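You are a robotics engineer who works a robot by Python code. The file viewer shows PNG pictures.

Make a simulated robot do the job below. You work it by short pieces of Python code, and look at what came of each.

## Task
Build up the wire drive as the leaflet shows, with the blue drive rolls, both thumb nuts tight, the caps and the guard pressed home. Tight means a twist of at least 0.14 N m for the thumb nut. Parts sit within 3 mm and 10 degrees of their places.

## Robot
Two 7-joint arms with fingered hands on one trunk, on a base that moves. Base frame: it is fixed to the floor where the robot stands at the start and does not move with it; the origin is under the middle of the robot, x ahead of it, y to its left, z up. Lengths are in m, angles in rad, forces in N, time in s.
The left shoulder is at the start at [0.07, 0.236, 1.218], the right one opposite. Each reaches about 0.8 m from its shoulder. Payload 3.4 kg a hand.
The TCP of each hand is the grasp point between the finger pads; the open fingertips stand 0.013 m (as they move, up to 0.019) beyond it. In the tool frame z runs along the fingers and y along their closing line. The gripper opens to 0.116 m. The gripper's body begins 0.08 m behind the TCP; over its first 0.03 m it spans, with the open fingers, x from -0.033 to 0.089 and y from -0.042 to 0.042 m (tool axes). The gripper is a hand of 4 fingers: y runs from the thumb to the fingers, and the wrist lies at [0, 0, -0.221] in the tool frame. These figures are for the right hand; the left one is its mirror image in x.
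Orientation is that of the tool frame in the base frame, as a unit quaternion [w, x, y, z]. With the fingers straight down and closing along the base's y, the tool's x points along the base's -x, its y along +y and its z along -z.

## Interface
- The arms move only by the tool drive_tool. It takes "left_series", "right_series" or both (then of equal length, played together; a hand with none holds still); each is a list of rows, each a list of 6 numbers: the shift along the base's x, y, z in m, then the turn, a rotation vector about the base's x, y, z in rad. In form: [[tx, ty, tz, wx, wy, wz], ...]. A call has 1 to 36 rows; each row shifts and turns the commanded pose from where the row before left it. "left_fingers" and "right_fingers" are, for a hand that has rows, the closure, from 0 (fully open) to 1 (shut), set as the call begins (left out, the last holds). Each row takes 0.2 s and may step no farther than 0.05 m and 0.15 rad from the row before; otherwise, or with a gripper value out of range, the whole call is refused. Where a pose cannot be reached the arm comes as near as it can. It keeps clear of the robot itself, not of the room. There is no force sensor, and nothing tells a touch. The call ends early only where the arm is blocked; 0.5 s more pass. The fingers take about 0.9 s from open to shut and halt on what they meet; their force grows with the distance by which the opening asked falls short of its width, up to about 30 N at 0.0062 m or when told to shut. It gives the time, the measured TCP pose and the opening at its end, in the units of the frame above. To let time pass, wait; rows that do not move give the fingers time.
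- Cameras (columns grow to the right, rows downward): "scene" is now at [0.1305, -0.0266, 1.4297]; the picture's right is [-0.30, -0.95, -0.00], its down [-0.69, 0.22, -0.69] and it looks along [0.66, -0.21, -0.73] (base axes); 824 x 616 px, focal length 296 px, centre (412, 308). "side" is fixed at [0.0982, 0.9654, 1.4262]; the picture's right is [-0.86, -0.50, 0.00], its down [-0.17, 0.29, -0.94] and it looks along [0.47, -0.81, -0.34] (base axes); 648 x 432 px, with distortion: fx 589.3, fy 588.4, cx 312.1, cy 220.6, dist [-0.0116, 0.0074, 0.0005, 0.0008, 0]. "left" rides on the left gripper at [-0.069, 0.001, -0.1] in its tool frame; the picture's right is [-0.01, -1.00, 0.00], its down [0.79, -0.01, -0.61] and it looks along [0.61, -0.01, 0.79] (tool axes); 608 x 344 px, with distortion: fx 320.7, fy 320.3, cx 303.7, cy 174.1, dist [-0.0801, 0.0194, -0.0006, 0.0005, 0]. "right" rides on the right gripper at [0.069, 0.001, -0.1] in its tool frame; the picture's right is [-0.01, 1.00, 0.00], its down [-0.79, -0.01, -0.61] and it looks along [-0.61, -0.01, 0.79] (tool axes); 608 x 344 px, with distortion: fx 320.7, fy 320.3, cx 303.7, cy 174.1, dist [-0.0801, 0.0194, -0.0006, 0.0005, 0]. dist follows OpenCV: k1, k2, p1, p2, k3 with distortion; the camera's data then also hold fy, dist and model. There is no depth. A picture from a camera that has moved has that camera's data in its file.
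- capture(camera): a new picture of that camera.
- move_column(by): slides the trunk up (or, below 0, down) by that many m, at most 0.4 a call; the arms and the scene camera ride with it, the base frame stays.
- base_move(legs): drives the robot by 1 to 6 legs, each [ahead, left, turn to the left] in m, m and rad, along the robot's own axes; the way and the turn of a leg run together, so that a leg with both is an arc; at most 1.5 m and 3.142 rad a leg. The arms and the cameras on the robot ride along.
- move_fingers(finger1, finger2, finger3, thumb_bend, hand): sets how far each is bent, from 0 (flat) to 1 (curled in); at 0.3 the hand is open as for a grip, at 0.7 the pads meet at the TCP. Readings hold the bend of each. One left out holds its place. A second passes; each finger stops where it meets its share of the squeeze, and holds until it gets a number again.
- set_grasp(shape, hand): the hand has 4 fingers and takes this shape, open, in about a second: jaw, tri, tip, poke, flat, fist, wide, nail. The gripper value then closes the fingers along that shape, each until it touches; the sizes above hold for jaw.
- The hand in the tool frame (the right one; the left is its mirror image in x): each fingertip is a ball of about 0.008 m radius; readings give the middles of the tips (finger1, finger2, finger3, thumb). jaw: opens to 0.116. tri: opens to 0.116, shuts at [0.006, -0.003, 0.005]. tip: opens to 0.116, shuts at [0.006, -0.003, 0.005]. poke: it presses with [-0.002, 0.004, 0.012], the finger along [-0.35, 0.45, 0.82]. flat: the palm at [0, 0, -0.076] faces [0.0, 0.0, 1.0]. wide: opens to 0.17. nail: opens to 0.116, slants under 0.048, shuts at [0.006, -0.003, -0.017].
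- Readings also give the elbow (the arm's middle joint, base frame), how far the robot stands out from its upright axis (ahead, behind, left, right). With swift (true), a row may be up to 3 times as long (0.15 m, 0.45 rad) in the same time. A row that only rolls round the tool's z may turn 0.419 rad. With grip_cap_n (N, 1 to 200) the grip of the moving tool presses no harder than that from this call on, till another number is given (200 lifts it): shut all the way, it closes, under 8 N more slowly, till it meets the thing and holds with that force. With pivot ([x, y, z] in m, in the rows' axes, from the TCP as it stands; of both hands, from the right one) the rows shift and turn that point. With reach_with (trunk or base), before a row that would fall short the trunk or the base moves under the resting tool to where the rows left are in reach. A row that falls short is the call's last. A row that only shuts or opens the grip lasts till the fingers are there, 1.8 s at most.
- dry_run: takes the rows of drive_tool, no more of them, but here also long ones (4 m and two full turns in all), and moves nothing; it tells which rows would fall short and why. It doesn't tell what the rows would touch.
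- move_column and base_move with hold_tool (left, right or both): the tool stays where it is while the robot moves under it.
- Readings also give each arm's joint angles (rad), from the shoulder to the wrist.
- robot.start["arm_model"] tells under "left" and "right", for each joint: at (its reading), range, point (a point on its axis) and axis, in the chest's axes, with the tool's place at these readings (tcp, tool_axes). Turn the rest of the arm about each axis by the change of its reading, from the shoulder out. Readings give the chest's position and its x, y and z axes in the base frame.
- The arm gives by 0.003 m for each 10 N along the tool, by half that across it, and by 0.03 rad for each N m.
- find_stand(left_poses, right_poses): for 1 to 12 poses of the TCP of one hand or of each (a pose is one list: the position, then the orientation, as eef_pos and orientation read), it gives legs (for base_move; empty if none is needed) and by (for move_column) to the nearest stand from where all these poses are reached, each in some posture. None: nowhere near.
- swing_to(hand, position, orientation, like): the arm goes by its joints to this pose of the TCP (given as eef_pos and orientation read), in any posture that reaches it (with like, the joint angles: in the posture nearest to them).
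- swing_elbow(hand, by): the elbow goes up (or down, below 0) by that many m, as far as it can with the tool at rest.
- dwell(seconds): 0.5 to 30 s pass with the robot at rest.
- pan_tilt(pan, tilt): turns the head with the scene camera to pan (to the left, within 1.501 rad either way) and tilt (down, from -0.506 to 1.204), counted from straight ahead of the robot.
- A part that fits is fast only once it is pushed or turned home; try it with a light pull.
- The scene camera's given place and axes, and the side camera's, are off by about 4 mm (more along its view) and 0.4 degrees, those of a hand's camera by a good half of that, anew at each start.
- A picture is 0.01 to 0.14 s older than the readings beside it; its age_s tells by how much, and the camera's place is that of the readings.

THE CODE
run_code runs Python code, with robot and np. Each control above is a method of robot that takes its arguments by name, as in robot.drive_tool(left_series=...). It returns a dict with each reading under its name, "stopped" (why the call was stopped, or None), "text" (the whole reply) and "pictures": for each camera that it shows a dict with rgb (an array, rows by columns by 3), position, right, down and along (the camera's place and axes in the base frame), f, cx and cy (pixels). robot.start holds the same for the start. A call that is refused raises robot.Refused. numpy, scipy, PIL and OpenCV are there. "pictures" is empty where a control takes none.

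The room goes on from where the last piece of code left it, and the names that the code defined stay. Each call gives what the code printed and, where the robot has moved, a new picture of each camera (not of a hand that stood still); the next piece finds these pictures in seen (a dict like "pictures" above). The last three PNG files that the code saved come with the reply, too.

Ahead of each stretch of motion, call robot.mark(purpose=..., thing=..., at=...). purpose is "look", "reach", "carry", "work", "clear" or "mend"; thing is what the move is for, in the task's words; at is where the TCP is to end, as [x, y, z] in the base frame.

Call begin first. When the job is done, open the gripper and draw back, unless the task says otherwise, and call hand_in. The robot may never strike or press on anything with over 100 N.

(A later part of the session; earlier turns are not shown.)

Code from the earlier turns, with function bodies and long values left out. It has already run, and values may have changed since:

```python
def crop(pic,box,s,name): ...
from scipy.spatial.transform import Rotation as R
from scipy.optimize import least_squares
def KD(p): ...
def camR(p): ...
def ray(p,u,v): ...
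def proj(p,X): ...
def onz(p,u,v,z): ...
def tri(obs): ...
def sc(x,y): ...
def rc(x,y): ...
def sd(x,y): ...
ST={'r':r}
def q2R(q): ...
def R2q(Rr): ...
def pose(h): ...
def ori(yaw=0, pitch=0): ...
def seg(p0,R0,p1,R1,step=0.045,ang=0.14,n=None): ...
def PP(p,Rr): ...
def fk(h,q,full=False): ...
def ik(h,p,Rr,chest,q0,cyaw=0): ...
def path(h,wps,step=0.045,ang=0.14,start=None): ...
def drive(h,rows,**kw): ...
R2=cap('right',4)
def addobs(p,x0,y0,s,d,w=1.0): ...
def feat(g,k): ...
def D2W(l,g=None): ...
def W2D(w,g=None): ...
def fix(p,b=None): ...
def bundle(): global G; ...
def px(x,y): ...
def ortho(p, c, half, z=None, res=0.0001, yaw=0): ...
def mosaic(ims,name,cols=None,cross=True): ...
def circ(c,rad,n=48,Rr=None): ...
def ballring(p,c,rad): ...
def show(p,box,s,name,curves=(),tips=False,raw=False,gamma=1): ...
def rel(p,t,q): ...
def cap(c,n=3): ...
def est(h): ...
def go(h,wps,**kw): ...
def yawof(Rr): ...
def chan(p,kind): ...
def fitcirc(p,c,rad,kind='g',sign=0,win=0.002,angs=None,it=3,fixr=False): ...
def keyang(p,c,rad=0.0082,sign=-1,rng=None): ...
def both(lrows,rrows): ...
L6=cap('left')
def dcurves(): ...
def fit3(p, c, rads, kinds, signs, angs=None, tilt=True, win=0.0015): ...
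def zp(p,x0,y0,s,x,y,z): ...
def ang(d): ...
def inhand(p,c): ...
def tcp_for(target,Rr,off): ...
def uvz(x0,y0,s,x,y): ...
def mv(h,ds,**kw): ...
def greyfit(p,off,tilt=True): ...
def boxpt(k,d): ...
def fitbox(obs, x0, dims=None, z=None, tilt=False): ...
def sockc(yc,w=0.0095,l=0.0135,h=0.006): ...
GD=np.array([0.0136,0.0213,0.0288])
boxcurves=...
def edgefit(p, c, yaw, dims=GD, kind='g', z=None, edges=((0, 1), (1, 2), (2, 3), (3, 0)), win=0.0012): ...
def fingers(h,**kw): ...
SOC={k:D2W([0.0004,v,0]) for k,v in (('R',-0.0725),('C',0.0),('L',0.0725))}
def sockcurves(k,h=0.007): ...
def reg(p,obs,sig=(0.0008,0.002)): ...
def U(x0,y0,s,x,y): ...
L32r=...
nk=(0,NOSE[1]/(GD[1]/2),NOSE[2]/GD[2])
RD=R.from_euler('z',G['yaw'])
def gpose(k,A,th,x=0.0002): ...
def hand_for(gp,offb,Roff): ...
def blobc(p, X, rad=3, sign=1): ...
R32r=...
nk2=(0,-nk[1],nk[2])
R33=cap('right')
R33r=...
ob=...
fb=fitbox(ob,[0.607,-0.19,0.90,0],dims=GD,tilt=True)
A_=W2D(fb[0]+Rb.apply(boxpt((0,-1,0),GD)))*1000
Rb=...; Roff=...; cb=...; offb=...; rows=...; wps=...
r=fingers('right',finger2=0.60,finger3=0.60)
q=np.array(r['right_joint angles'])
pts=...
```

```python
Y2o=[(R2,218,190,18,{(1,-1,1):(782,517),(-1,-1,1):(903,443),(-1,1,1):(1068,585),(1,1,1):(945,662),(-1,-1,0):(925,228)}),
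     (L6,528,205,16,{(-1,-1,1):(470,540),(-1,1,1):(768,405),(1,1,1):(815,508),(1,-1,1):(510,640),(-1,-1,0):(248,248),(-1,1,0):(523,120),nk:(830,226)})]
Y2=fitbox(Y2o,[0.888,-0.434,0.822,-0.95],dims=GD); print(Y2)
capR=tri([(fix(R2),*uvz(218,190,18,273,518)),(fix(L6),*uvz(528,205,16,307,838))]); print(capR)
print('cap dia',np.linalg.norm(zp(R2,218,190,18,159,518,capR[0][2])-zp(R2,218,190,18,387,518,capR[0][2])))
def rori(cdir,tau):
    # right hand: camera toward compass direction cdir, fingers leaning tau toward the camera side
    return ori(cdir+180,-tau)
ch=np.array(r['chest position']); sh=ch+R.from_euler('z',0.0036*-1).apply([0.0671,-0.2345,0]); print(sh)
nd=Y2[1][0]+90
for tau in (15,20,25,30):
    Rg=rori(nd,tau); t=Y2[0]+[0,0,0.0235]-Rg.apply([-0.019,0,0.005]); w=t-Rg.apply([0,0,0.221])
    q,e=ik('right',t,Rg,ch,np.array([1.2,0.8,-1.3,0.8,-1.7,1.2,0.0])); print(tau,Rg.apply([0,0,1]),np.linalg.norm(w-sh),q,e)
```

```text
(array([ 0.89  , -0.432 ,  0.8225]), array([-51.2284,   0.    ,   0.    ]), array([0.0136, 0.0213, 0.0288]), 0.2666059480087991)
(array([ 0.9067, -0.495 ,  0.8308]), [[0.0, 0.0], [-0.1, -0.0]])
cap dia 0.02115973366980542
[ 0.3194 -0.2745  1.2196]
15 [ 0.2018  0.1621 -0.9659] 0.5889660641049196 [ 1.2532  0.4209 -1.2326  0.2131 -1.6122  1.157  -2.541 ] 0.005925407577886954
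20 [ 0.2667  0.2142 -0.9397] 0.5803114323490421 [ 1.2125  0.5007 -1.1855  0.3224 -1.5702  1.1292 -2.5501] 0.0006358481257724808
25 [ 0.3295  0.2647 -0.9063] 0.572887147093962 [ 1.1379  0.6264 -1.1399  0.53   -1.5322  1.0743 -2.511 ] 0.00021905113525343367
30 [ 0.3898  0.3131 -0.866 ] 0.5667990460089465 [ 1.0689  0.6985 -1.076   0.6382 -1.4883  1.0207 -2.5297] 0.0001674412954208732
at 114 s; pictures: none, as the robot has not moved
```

```python
p0,R0_=est('right')
Rg=rori(nd,15); tg=Y2[0]+[0,0,0.0235]-Rg.apply([-0.019,0,0.005]); print(tg)
hov=tg+[-0.07,0,0.05]
wps=[(p0+[0,0,0.045],None,0.015),([0.66,-0.29,0.985],rori(-50,17)),(hov+[-0.02,0.015,0.02],rori(nd-10,15)),(hov,Rg)]
rows=path('right',wps); print(len(rows))
d=robot.dry_run(right_series=rows)['text'];print(d)
if d.startswith('every'):
    r=go('right',wps[:1]); R35=cap('right')
    show(R35,(190,0,420,280),4.5,'b.png',boxcurves(SOC['C'],RD)+boxcurves(SOC['R'],RD)+dcurves(),gamma=0.7)
    robot.mark(purpose="reach", thing="yellow wire guide", at=[float(x) for x in tg])
    r=go('right',wps[1:]); print(r['stands out'],r['right_elbow'])
    if r['stopped'] is None:
        r=robot.base_move(legs=[[0.07,0,0]]); ST['r']=r; print(r['text'])
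        R36=cap('right')
        show(R36,(150,40,460,260),4,'a.png',boxcurves(Y2[0],R.from_euler('z',Y2[1][0],degrees=True)),tips=True)
```

```text
[ 0.9033 -0.4213  0.8557]
21
every row is in reach
right fingertips at the last pose, as now bent (base frame): [[0.882, -0.45, 0.907], [0.834, -0.449, 0.897], [0.806, -0.414, 0.897], [0.816, -0.369, 0.907]]
right stopped None t 115.1 pos [ 0.6047 -0.2028  0.9667] rot [-17.02  11.9   89.7 ] w 0.0882 q [1.506, 0.723, -1.66, 2.232, -1.768, 1.813, 1.504]
right stopped None t 119.3 pos [ 0.8322 -0.4213  0.9034] rot [  18.88    6.29 -139.92] w 0.0882 q [1.412, 1.014, -1.658, 1.22, -1.445, 1.094, -2.082]
[0.64, 0.263, 0.455, 0.516] [0.4879, -0.4886, 1.1931]
time: 121.2
left_eef_pos: [0.7596, 0.0401, 1.0002]
left_orientation: [-0.108, -0.557, 0.82, -0.072]
left_width: 0.0432
left_shape: tip
left_bend: [0.55, 0.55, 0.55, 0.55]
left_fingertips: [[-0.0187, 0.03, 0.0058], [0.0192, 0.0301, 0.0052], [0.0192, -0.0304, 0.0055], [-0.0196, -0.0305, 0.0042]]
left_joint angles: [1.372, 0.686, -1.349, 1.81, -1.501, 1.524, 0.726]
left_elbow: [0.6135, 0.35, 1.1822]
right_eef_pos: [0.9023, -0.4222, 0.9053]
right_orientation: [-0.042, 0.934, 0.331, 0.126]
right_width: 0.0882
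right_shape: fingers
right_bend: [0.4, 0.6, 0.6, 0.4]
right_fingertips: [[0.0189, 0.0515, 0.0058], [-0.0185, 0.0215, 0.0051], [-0.0189, -0.0232, 0.005], [0.0198, -0.0523, 0.005]]
right_joint angles: [1.414, 1.011, -1.658, 1.218, -1.445, 1.094, -2.08]
right_elbow: [0.5607, -0.4906, 1.1943]
trunk travel left (down, up): [-0.727, 0.213]
robot x, y, heading: [0.3221, -0.0391, 0.002]
stands out: [0.64, 0.263, 0.455, 0.516]
chest position: [0.3234, -0.0413, 1.2204]
chest axes: [[1.0, 0.0036, -0.0028], [-0.0036, 1.0, 0.0008], [0.0028, -0.0008, 1.0]]
head pan, tilt: [-0.353, 1.051]
at 121 s; pictures: scene, right, left, side, b.png, a.png
```

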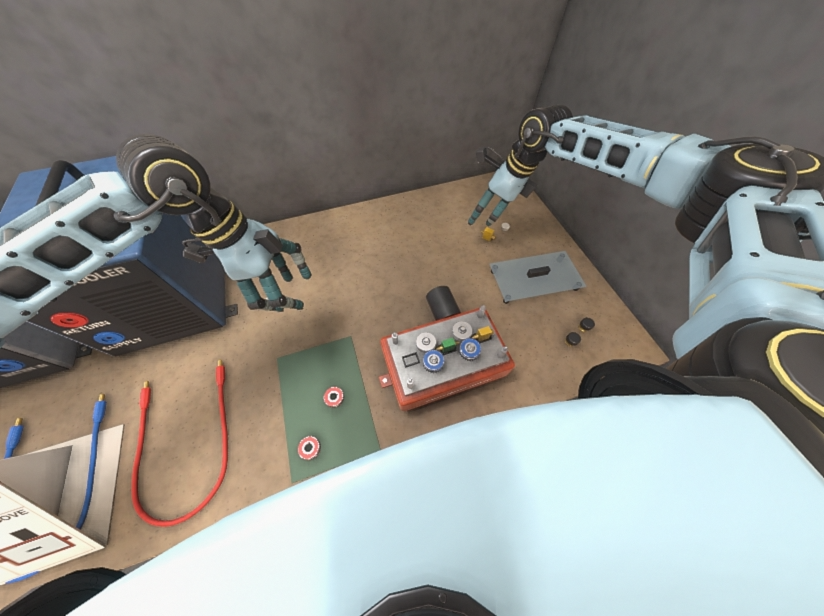

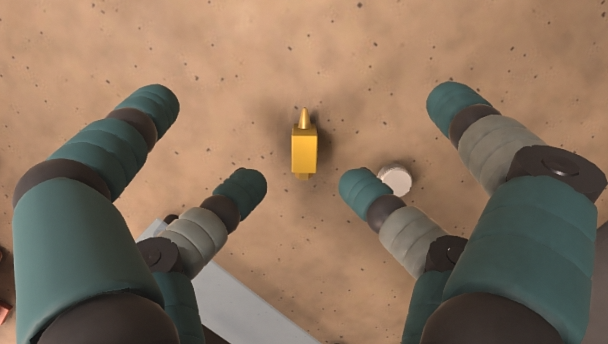

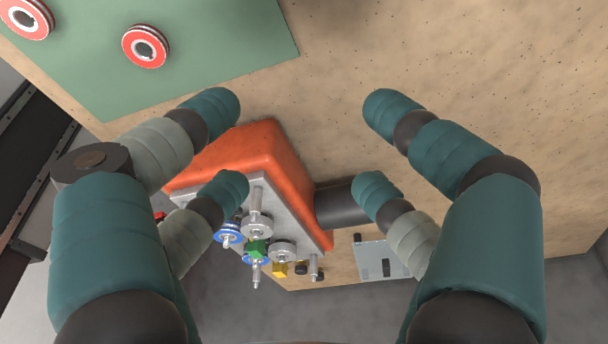

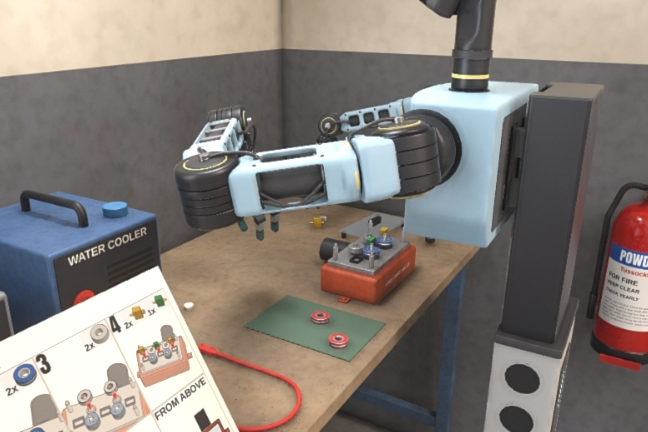

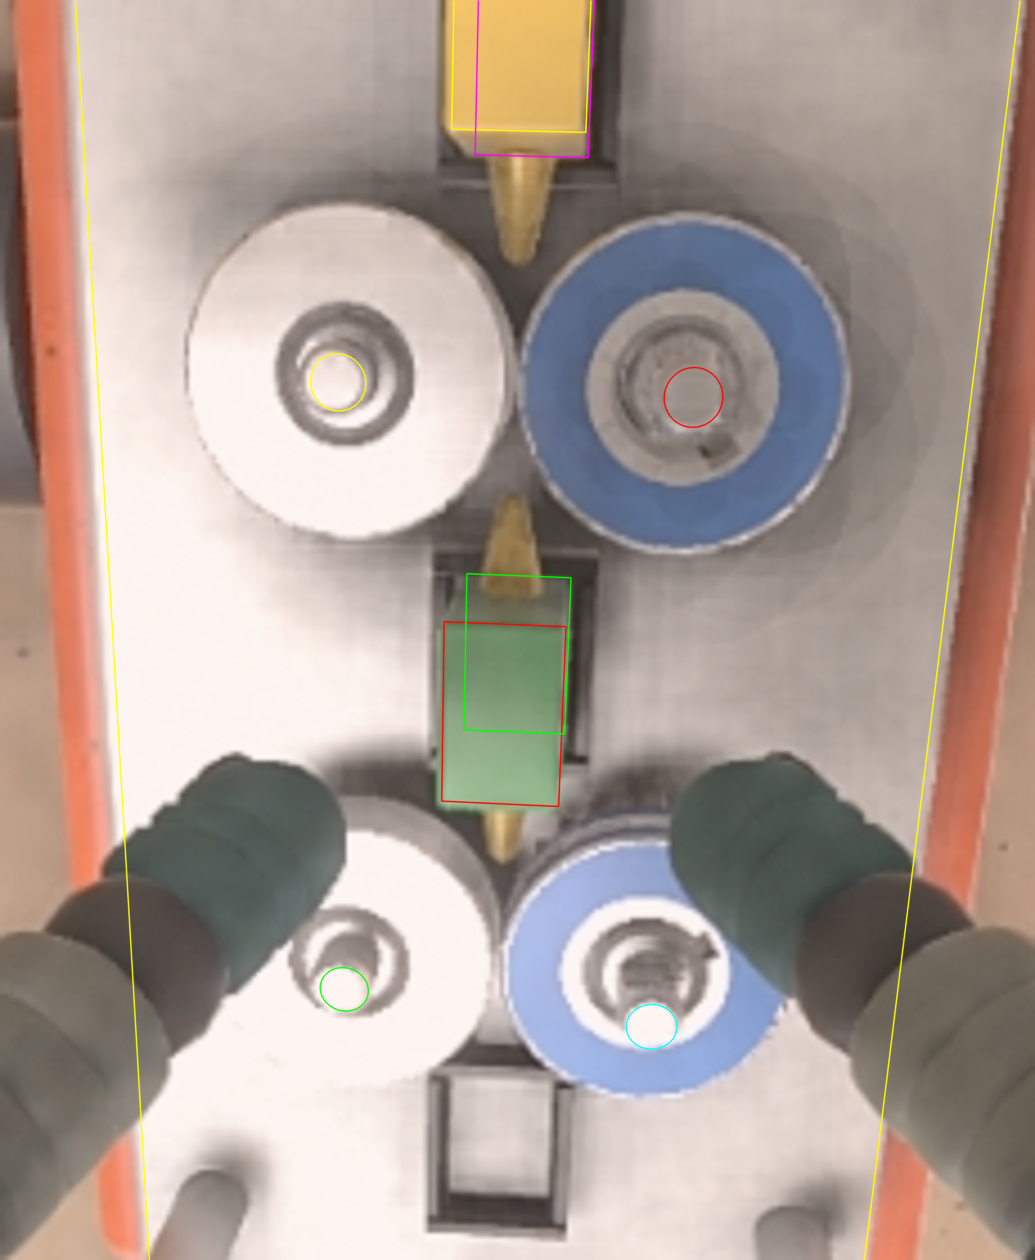

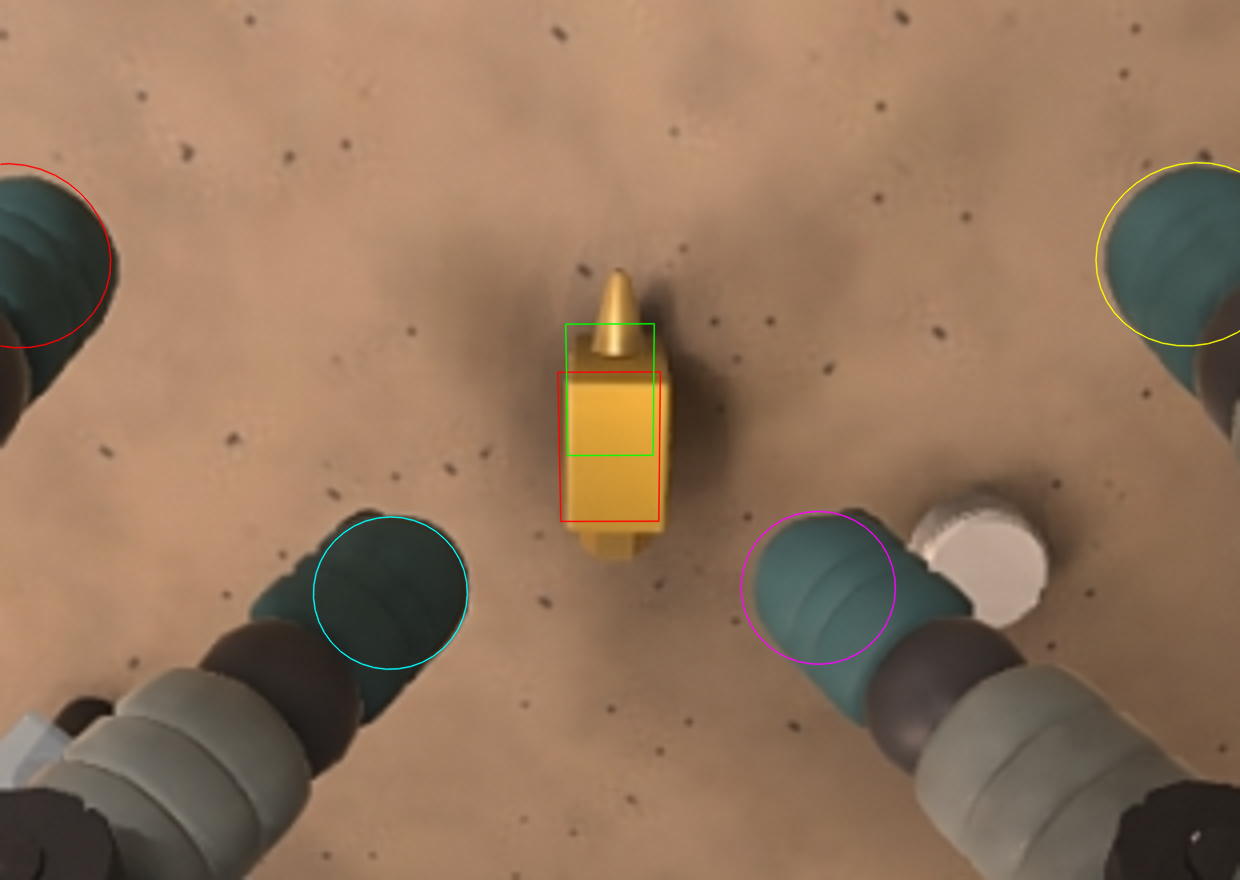

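```python
import inspect
c,yw,dd,res,n=edgefit(R36,Y2[0],Y2[1][0],win=0.002)
print(c,yw,dd,res,n)
c,yw,dd,res,n=edgefit(R36,c,yw,win=0.001)
print(c,yw,dd,res,n)
Y2c,Y2y=c,yw
Rr=R.from_euler('z',yw,degrees=True)
uv=proj(fix(R36),c+[0,0,0.02])[0]; print(uv)
b=(int(uv[0]-70),int(uv[1]-55),int(uv[0]+70),int(uv[1]+55))
show(R36,b,7,'a.png',curves=boxcurves(c,Rr)+[np.array([c+Rr.apply(boxpt(nk,GD))]),np.array([c+Rr.apply(boxpt(nk2,GD))])],tips=True)
show(R36,(0,0,608,344),2,'b.png',curves=boxcurves(c,Rr),tips=True)
print(R36['tcp'],R36['tips'])
print(Rg.as_matrix(), R36['R'].as_matrix())
```

```text
[ 0.8894 -0.4338  0.8225] -52.304994239596304 -0.01663631275845638 0.018805465148202385 56
[ 0.8894 -0.4338  0.8225] -52.20625181130461 -0.025500331253034796 0.02600806375377093 56
[303.6695 149.4329]
[ 0.9023 -0.4226  0.9048] [[ 0.0189  0.0515  0.0058]
 [-0.0185  0.0215  0.0051]
 [-0.0189 -0.0232  0.005 ]
 [ 0.0198 -0.0523  0.005 ]]
[[ 0.7531  0.6262  0.2018]
 [ 0.6049 -0.7796  0.1621]
 [ 0.2588  0.     -0.9659]] [[ 0.7496  0.6288  0.2069]
 [ 0.6073 -0.7776  0.1628]
 [ 0.2632  0.0036 -0.9647]]
at 121 s; pictures: a.png, b.png
```

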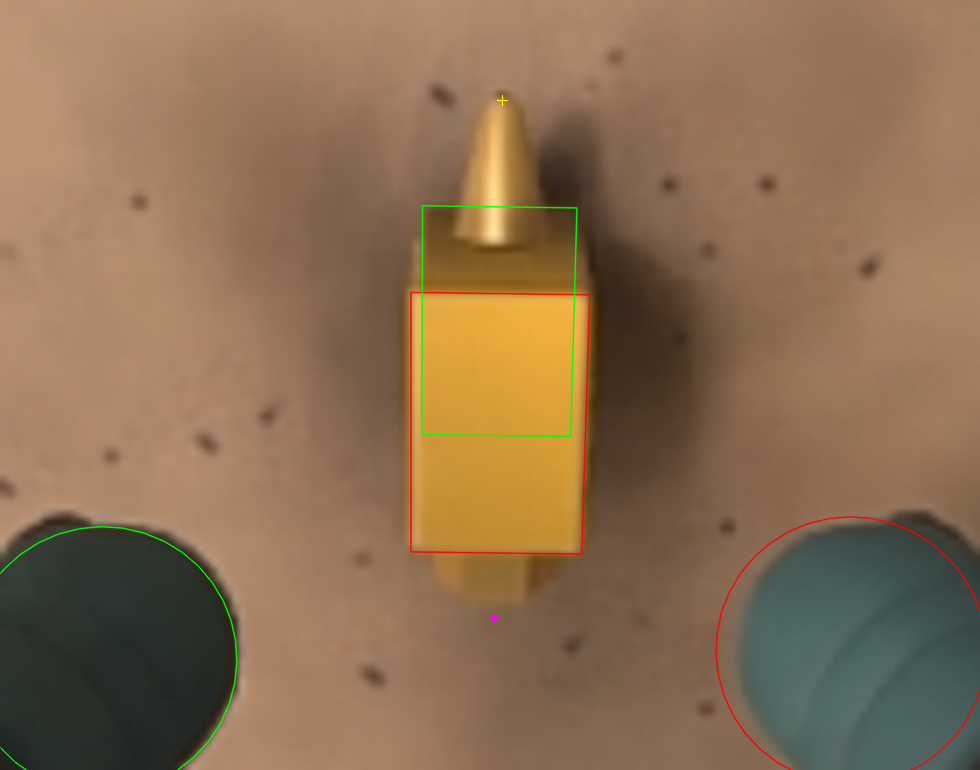

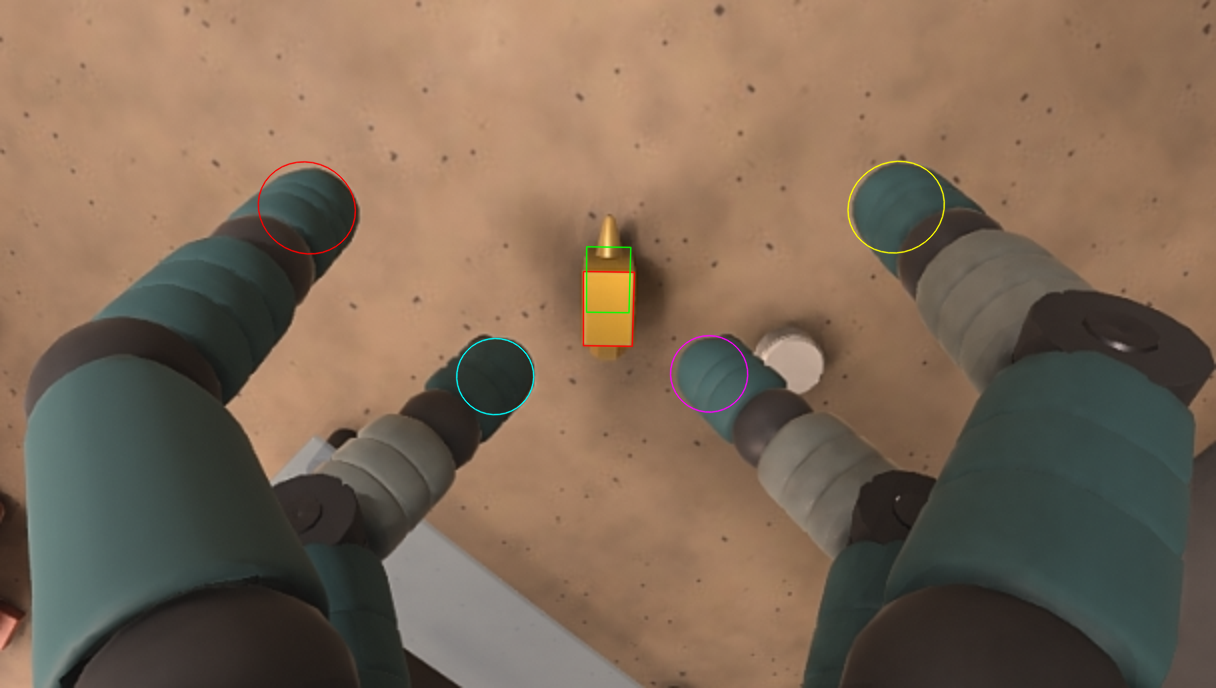

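```python
nd=Y2y+90
Rg=rori(nd,15)
tg=Y2c+[0,0,0.0235]-Rg.apply([-0.019,-0.0005,0.005])
print(tg)
robot.mark(purpose='reach',thing='yellow guide (left)',at=list(map(float,tg)))
r=go('right',[(tg+[0,0,0.022],Rg,0.03),(tg,Rg,0.012)])
R37=cap('right')
c,yw,dd,res,n=edgefit(R37,Y2c,Y2y,win=0.0015)
print(c,yw,dd,res,n, inhand(R37,c+[0,0,0.0235]))
Rr=R.from_euler('z',yw,degrees=True)
show(R37,(200,80,410,290),4.5,'a.png',curves=boxcurves(c,Rr)+[np.array([c+Rr.apply(boxpt(nk,GD))])],tips=True)
```

```text
[ 0.9032 -0.4237  0.8557]
right stopped None t 123.0 pos [ 0.9034 -0.4218  0.8571] rot [  18.95    6.32 -141.05] w 0.0882 q [1.316, 0.955, -1.663, 1.131, -1.438, 1.0, -2.107]
[ 0.8902 -0.4324  0.8225] -52.89139754725708 -0.015917289865165305 0.08403094158638988 56 [-0.0197 -0.0001  0.0057]
at 123 s; pictures: scene, right, side, a.png
```

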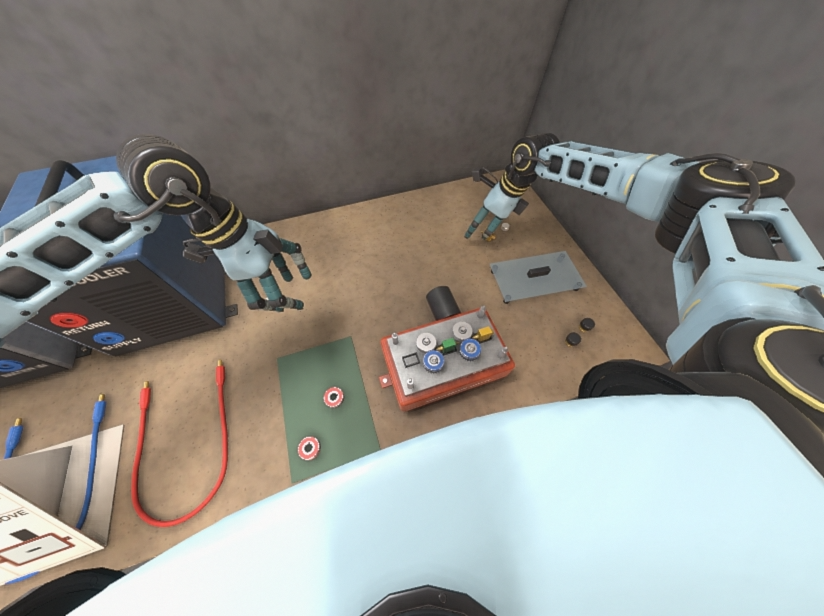

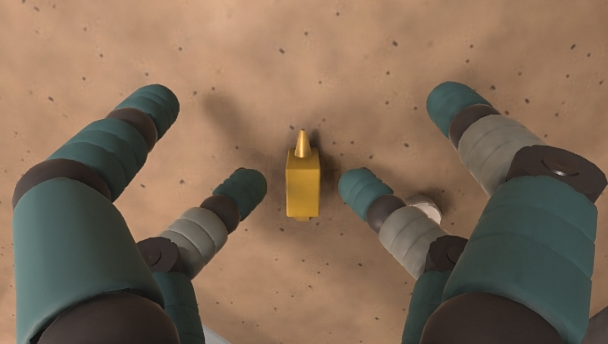

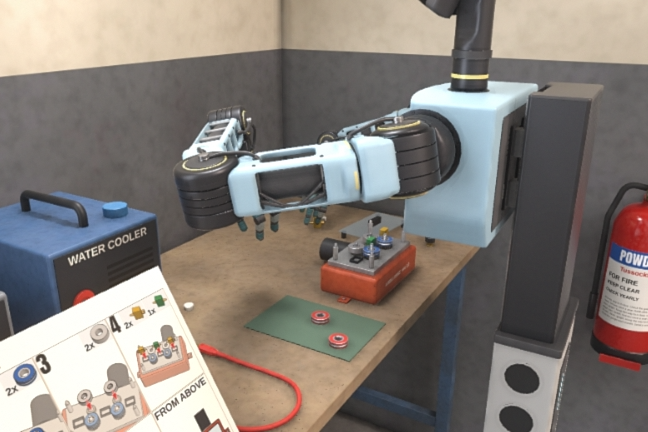

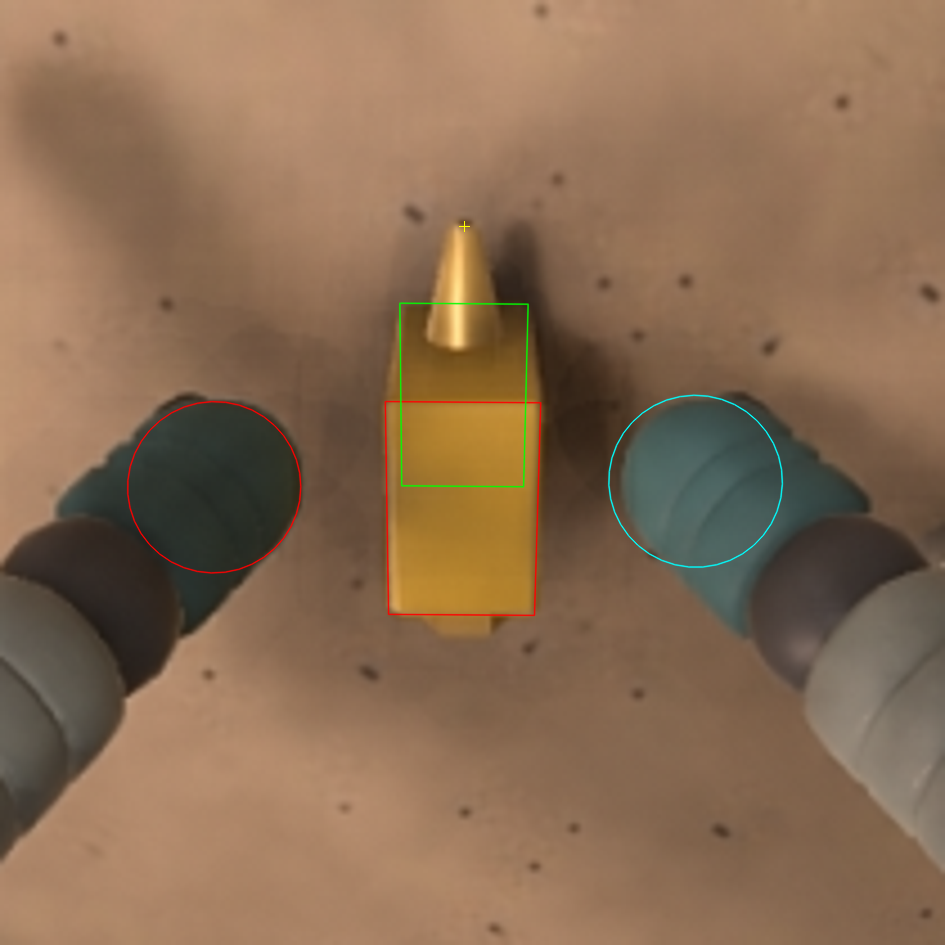

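```python
Y2c,Y2y=c,yw
r=fingers('right',finger2=0.70,finger3=0.70)
t=np.array(r['right_fingertips']); print(t[1,1]-t[2,1])
if t[1,1]-t[2,1]>0.028:
    ST['r']=robot.dwell(seconds=0.6); print(ST['r']['right_fingertips'])
R38=cap('right')
c,yw,dd,res,n=edgefit(R38,Y2c,Y2y,win=0.0015,edges=((0,1),(1,2),(2,3),(3,0)))
print(c,yw,dd,res,n, inhand(R38,c+[0,0,0.0235]))
Rr=R.from_euler('z',yw,degrees=True)
show(R38,(200,80,410,290),4.5,'a.png',curves=boxcurves(c,Rr)+[np.array([c+Rr.apply(boxpt(nk,GD))])],tips=True)
```

```text
right t 124.3 None bend [0.4, 0.65, 0.66, 0.4] [[0.0189, 0.0515, 0.0058], [-0.0191, 0.0138, 0.0061], [-0.0189, -0.013, 0.006], [0.0198, -0.0523, 0.005]] [0.9032, -0.4215, 0.8575]
0.026799999999999997
[ 0.8908 -0.4323  0.8225] -52.45095654226055 -0.2246864467839202 0.08916793038239373 56 [-0.0193  0.0005  0.0063]
at 124 s; pictures: scene, side, a.png
```

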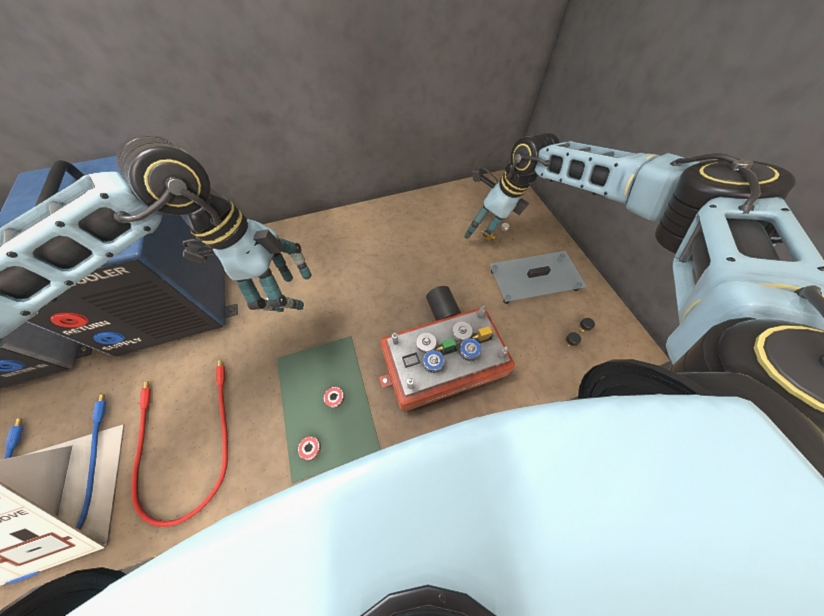

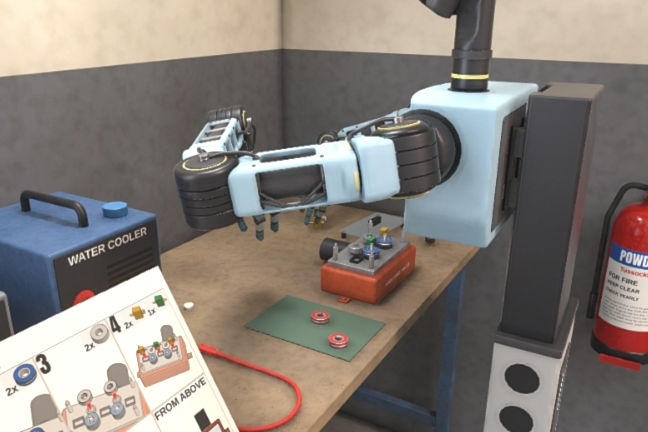

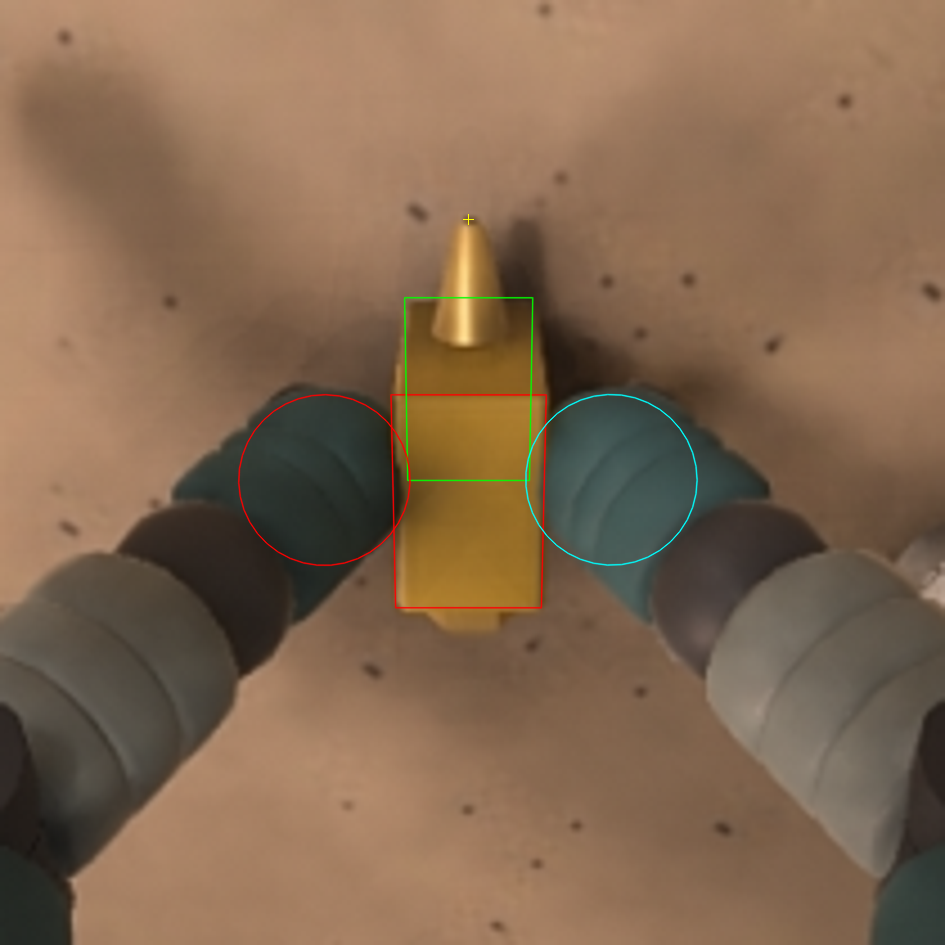

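```python
Rguide=R.from_euler('z',yw+180,degrees=True)
cb=c-R.from_euler('z',yw,degrees=True).apply([0,0.0003,0])
offb=inhand(R38,cb); Roff=R38['R'].inv()*Rguide
print(offb,np.degrees(Roff.as_rotvec()))
pH,RH=hand_for(gpose('L',(-9,32),13,x=0.0003),offb,Roff)
print(pH,yawof(RH),RH.as_matrix())
p0,R0=est('right')
from scipy.spatial.transform import Slerp
sl=Slerp([0,1],R.concatenate([R0,RH]))
wps=[(p0+[0,0,0.02],R0,0.012),(p0+[-0.02,0.02,0.07],sl(0.05)),(np.array([0.76,-0.29,0.995]),sl(0.5)),(np.array([pH[0]+0.02,pH[1]-0.02,0.99]),sl(0.97)),(pH,RH,0.025)]
rows=path('right',wps,start=(p0,R0)); print(len(rows))
print(robot.dry_run(right_series=rows)['text'][:600])
```

```text
[-0.0257  0.0004  0.0289] [-119.495   118.6859  -15.8403]
[ 0.6102 -0.1407  0.9587] 89.5475909789972 [[-0.0079 -1.     -0.0014]
 [-0.9992  0.0079 -0.0392]
 [ 0.0393  0.0011 -0.9992]]
22
every row is in reach
right fingertips at the last pose, as now bent (base frame): [[0.557, -0.159, 0.954], [0.595, -0.122, 0.952], [0.622, -0.122, 0.952], [0.661, -0.161, 0.954]]
at 124 s; pictures: scene, side
```

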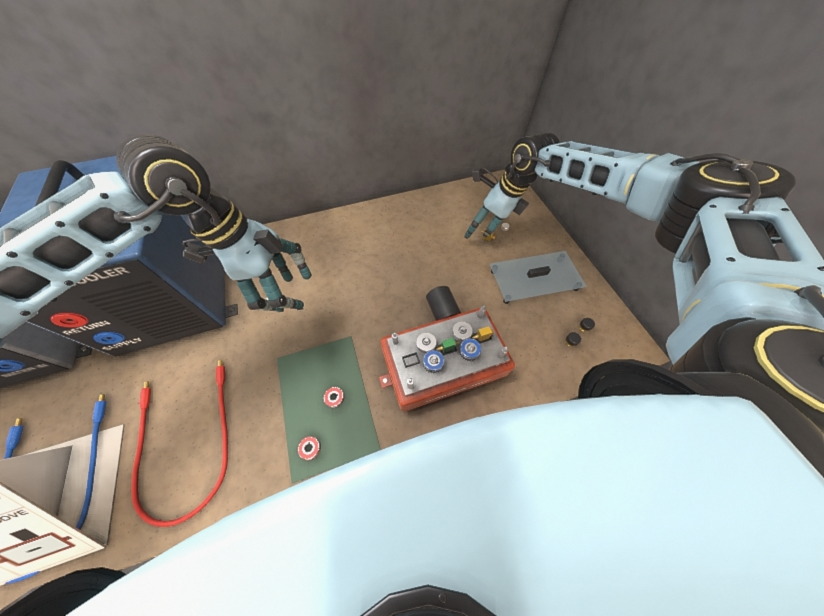

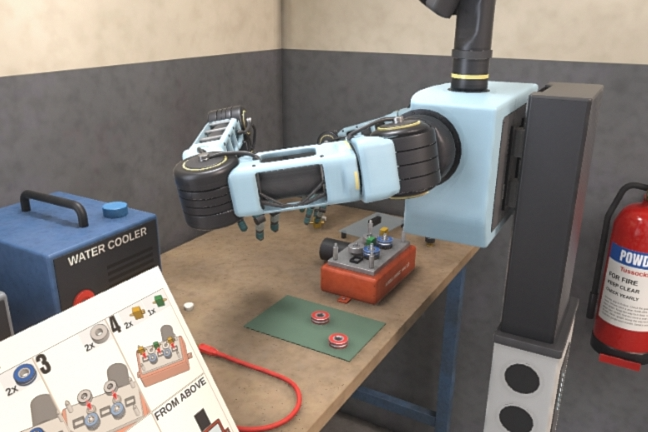

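```python
robot.mark(purpose='carry',thing='yellow guide (left)',at=list(map(float,hand_for(gpose('L',(-10.7,0),0),offb,Roff)[0])))
r=drive('right',rows)
R39=cap('right')
gc=R39['tcp']+R39['R'].apply(offb); gR=R39['R']*Roff
cur=boxcurves(gc,gR)+sockcurves('L')+[np.array([feat(G,k)]) for k in('shL','piL','poFL','poNL')]
show(R39,(0,0,608,344),2,'b.png',curves=cur)
show(R39,(204,40,404,250),4.5,'a.png',curves=cur)
```

```text
right stopped None t 130.0 pos [ 0.61   -0.1409  0.9583] rot [-1.4   1.27 89.34] w 0.0882 q [1.522, 0.737, -1.689, 2.41, -1.707, 1.529, 1.696]
at 130 s; pictures: scene, right, side, b.png, a.png
```

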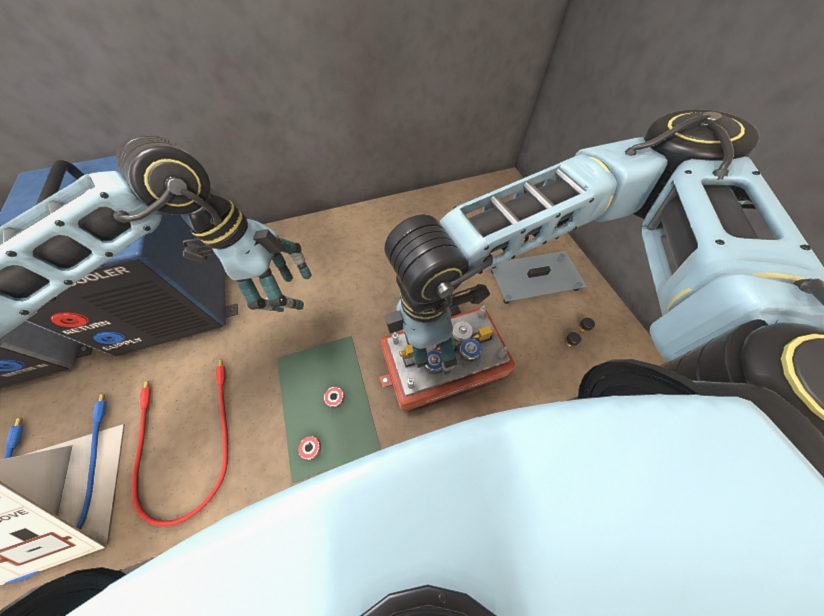

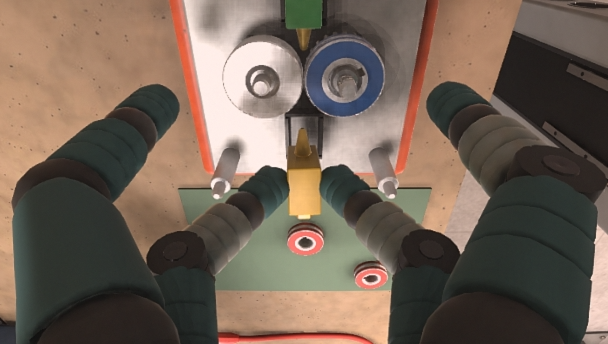

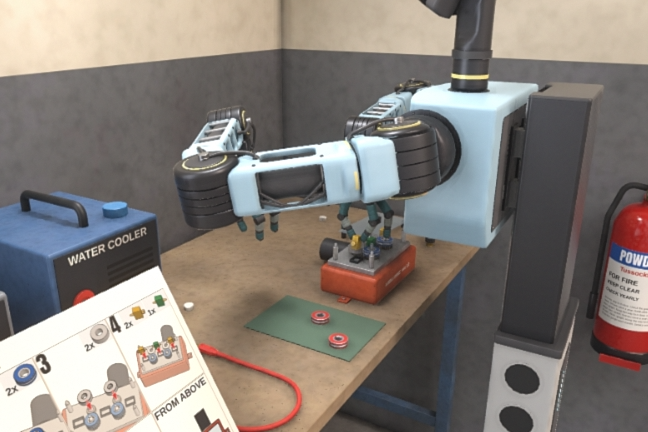

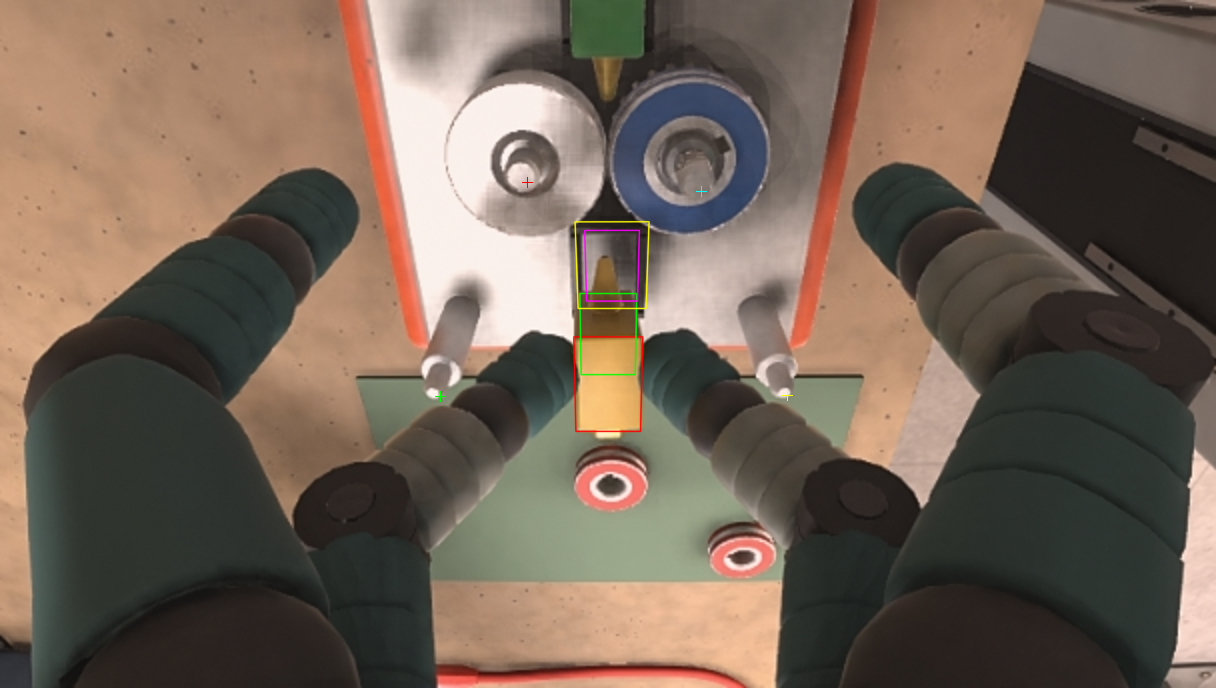

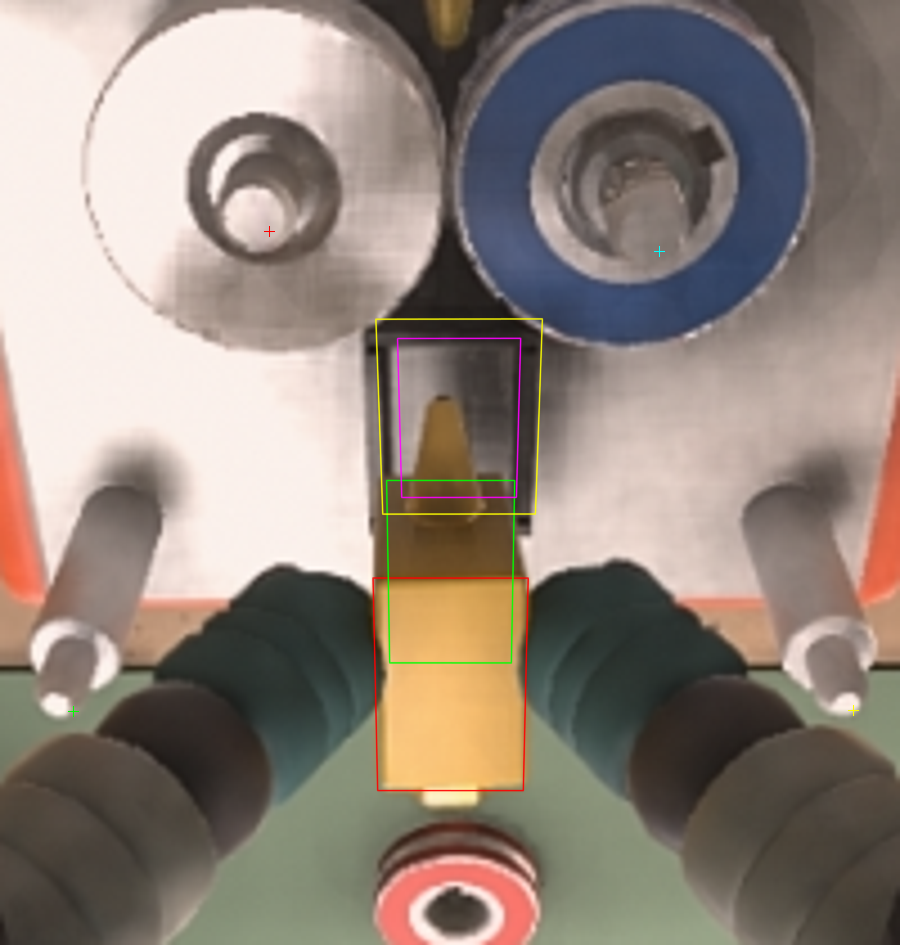

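```python
show(R39,(240,55,370,175),8,'a.png',gamma=0.8)
show(R39,(200,160,410,210),5,'b.png')
```

```text
at 130 s; pictures: a.png, b.png
```

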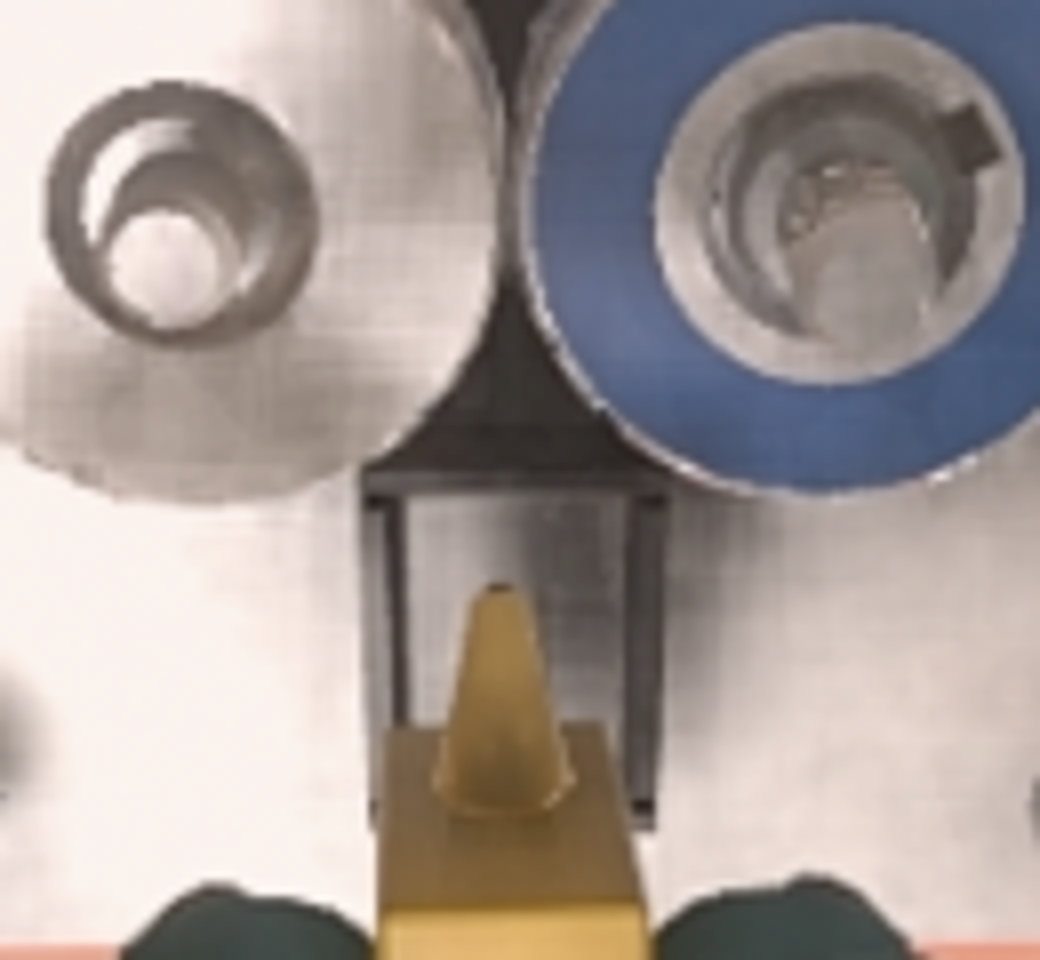

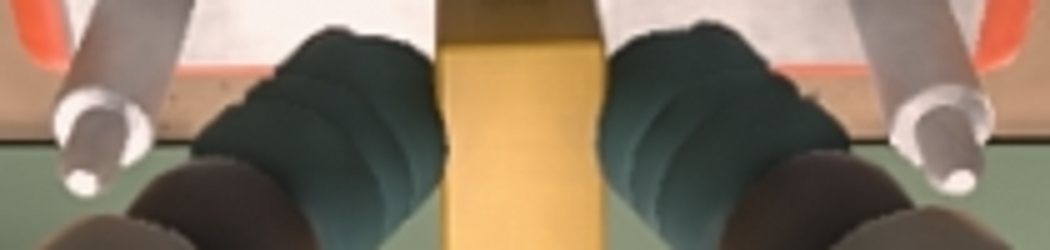

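```python
obs=[(feat(G,'piL'),uvz(240,55,8,165,268)),(feat(G,'shL'),uvz(240,55,8,868,283)),(feat(G,'poFL'),uvz(200,160,5,83,181)),(feat(G,'poNL'),uvz(200,160,5,958,179))]
R39r=reg(R39,obs)
def refit_inhand(p,pts,offb,Roff,sig=(0.0006,0.04)):
    f=fix(p)
    def mk(x):
        pin=offb+Roff.apply([0,0,0.0235]); dR=R.from_rotvec(x[3:])
        return pin+x[:3]-(dR*Roff).apply([0,0,0.0235]),dR*Roff
    def fun(x):
        o,Ro=mk(x); c=p['tcp']+p['R'].apply(o); Rr=p['R']*Ro
        return np.r_[np.concatenate([(proj(f,c+Rr.apply(boxpt(k,GD)))[0]-uv)/0.3 for k,uv in pts]),x[:3]/sig[0],x[3:]/sig[1]]
    s=least_squares(fun,np.zeros(6),x_scale=0.001,loss='soft_l1'); print('inhand',s.x[:3]*1000,np.degrees(s.x[3:]),np.round(s.fun[:-6]*0.3,1)); return mk(s.x)
pts=[((1,-1,0),uvz(240,55,8,388,730)),((-1,-1,0),uvz(240,55,8,607,723)),((1,-1,1),uvz(240,55,8,383,909)),((-1,-1,1),uvz(240,55,8,647,903)),((1,1,1),uvz(204,40,4.5,383,790)),((-1,1,1),uvz(204,40,4.5,527,788)),(nk2,uvz(240,55,8,499,588))]
offb2,Roff2=refit_inhand(R39r,pts,offb,Roff)
gc=R39r['tcp']+R39r['R'].apply(offb2); gR=R39r['R']*Roff2
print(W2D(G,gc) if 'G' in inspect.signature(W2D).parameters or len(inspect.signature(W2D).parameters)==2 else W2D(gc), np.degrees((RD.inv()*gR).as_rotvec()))
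def rim(k,h): 
    q=[(1,1),(1,-1),(-1,-1),(-1,1),(1,1)]
    return [np.array([SOC[k]+RD.apply([a*w,b*l,h]) for a,b in q]) for w,l in ((0.0095,0.0133),(0.0075,0.0113))]
cur=boxcurves(gc,gR)+rim('L',0.008)
show(R39r,(254,90,354,225),7,'a.png',curves=cur,gamma=0.8)
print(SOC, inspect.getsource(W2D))
```

```text
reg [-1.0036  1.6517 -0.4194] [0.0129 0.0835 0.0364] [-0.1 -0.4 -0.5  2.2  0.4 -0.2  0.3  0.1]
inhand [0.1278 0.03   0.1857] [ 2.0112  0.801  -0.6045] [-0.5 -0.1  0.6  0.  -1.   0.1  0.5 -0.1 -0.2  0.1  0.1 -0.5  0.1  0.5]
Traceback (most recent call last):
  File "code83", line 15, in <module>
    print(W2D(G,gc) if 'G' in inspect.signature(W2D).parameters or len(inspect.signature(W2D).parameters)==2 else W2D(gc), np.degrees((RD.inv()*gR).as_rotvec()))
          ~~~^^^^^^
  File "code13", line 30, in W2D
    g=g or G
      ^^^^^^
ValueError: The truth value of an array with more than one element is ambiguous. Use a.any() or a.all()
at 130 s; pictures: none, as the robot has not moved
```

```python
print(W2D(gc), np.degrees((RD.inv()*gR).as_rotvec()))
def rim(k,h): 
    q=[(1,1),(1,-1),(-1,-1),(-1,1),(1,1)]
    return [np.array([SOC[k]+RD.apply([a*w,b*l,h]) for a,b in q]) for w,l in ((0.0095,0.0133),(0.0075,0.0113))]
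cur=boxcurves(gc,gR)+rim('L',0.008)
show(R39r,(254,90,354,225),7,'a.png',curves=cur,gamma=0.8)
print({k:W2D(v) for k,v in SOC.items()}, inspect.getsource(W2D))
for h in (0.006,0.008):
  for uv in [(362,470),(668,474),(408,492),(630,494),(372,830),(655,830)]:
    print(h,uv,W2D(zp(R39r,240,55,8,*uv,0.8944+h)))
```

```text
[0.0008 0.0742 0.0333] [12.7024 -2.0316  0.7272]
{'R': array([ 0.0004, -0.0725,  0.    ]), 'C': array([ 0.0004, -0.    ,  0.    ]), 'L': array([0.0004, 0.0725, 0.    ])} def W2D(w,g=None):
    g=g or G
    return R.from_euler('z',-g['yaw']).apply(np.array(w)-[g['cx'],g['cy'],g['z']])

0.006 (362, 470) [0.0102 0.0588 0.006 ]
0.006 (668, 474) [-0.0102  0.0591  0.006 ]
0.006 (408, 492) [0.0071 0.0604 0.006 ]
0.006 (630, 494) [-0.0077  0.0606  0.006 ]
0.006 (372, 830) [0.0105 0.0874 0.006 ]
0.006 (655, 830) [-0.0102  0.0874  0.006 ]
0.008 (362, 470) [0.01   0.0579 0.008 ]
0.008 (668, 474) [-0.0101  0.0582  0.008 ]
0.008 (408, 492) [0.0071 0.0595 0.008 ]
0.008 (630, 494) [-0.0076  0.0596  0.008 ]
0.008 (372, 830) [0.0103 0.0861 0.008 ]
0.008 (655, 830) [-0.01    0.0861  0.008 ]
at 130 s; pictures: a.png
```

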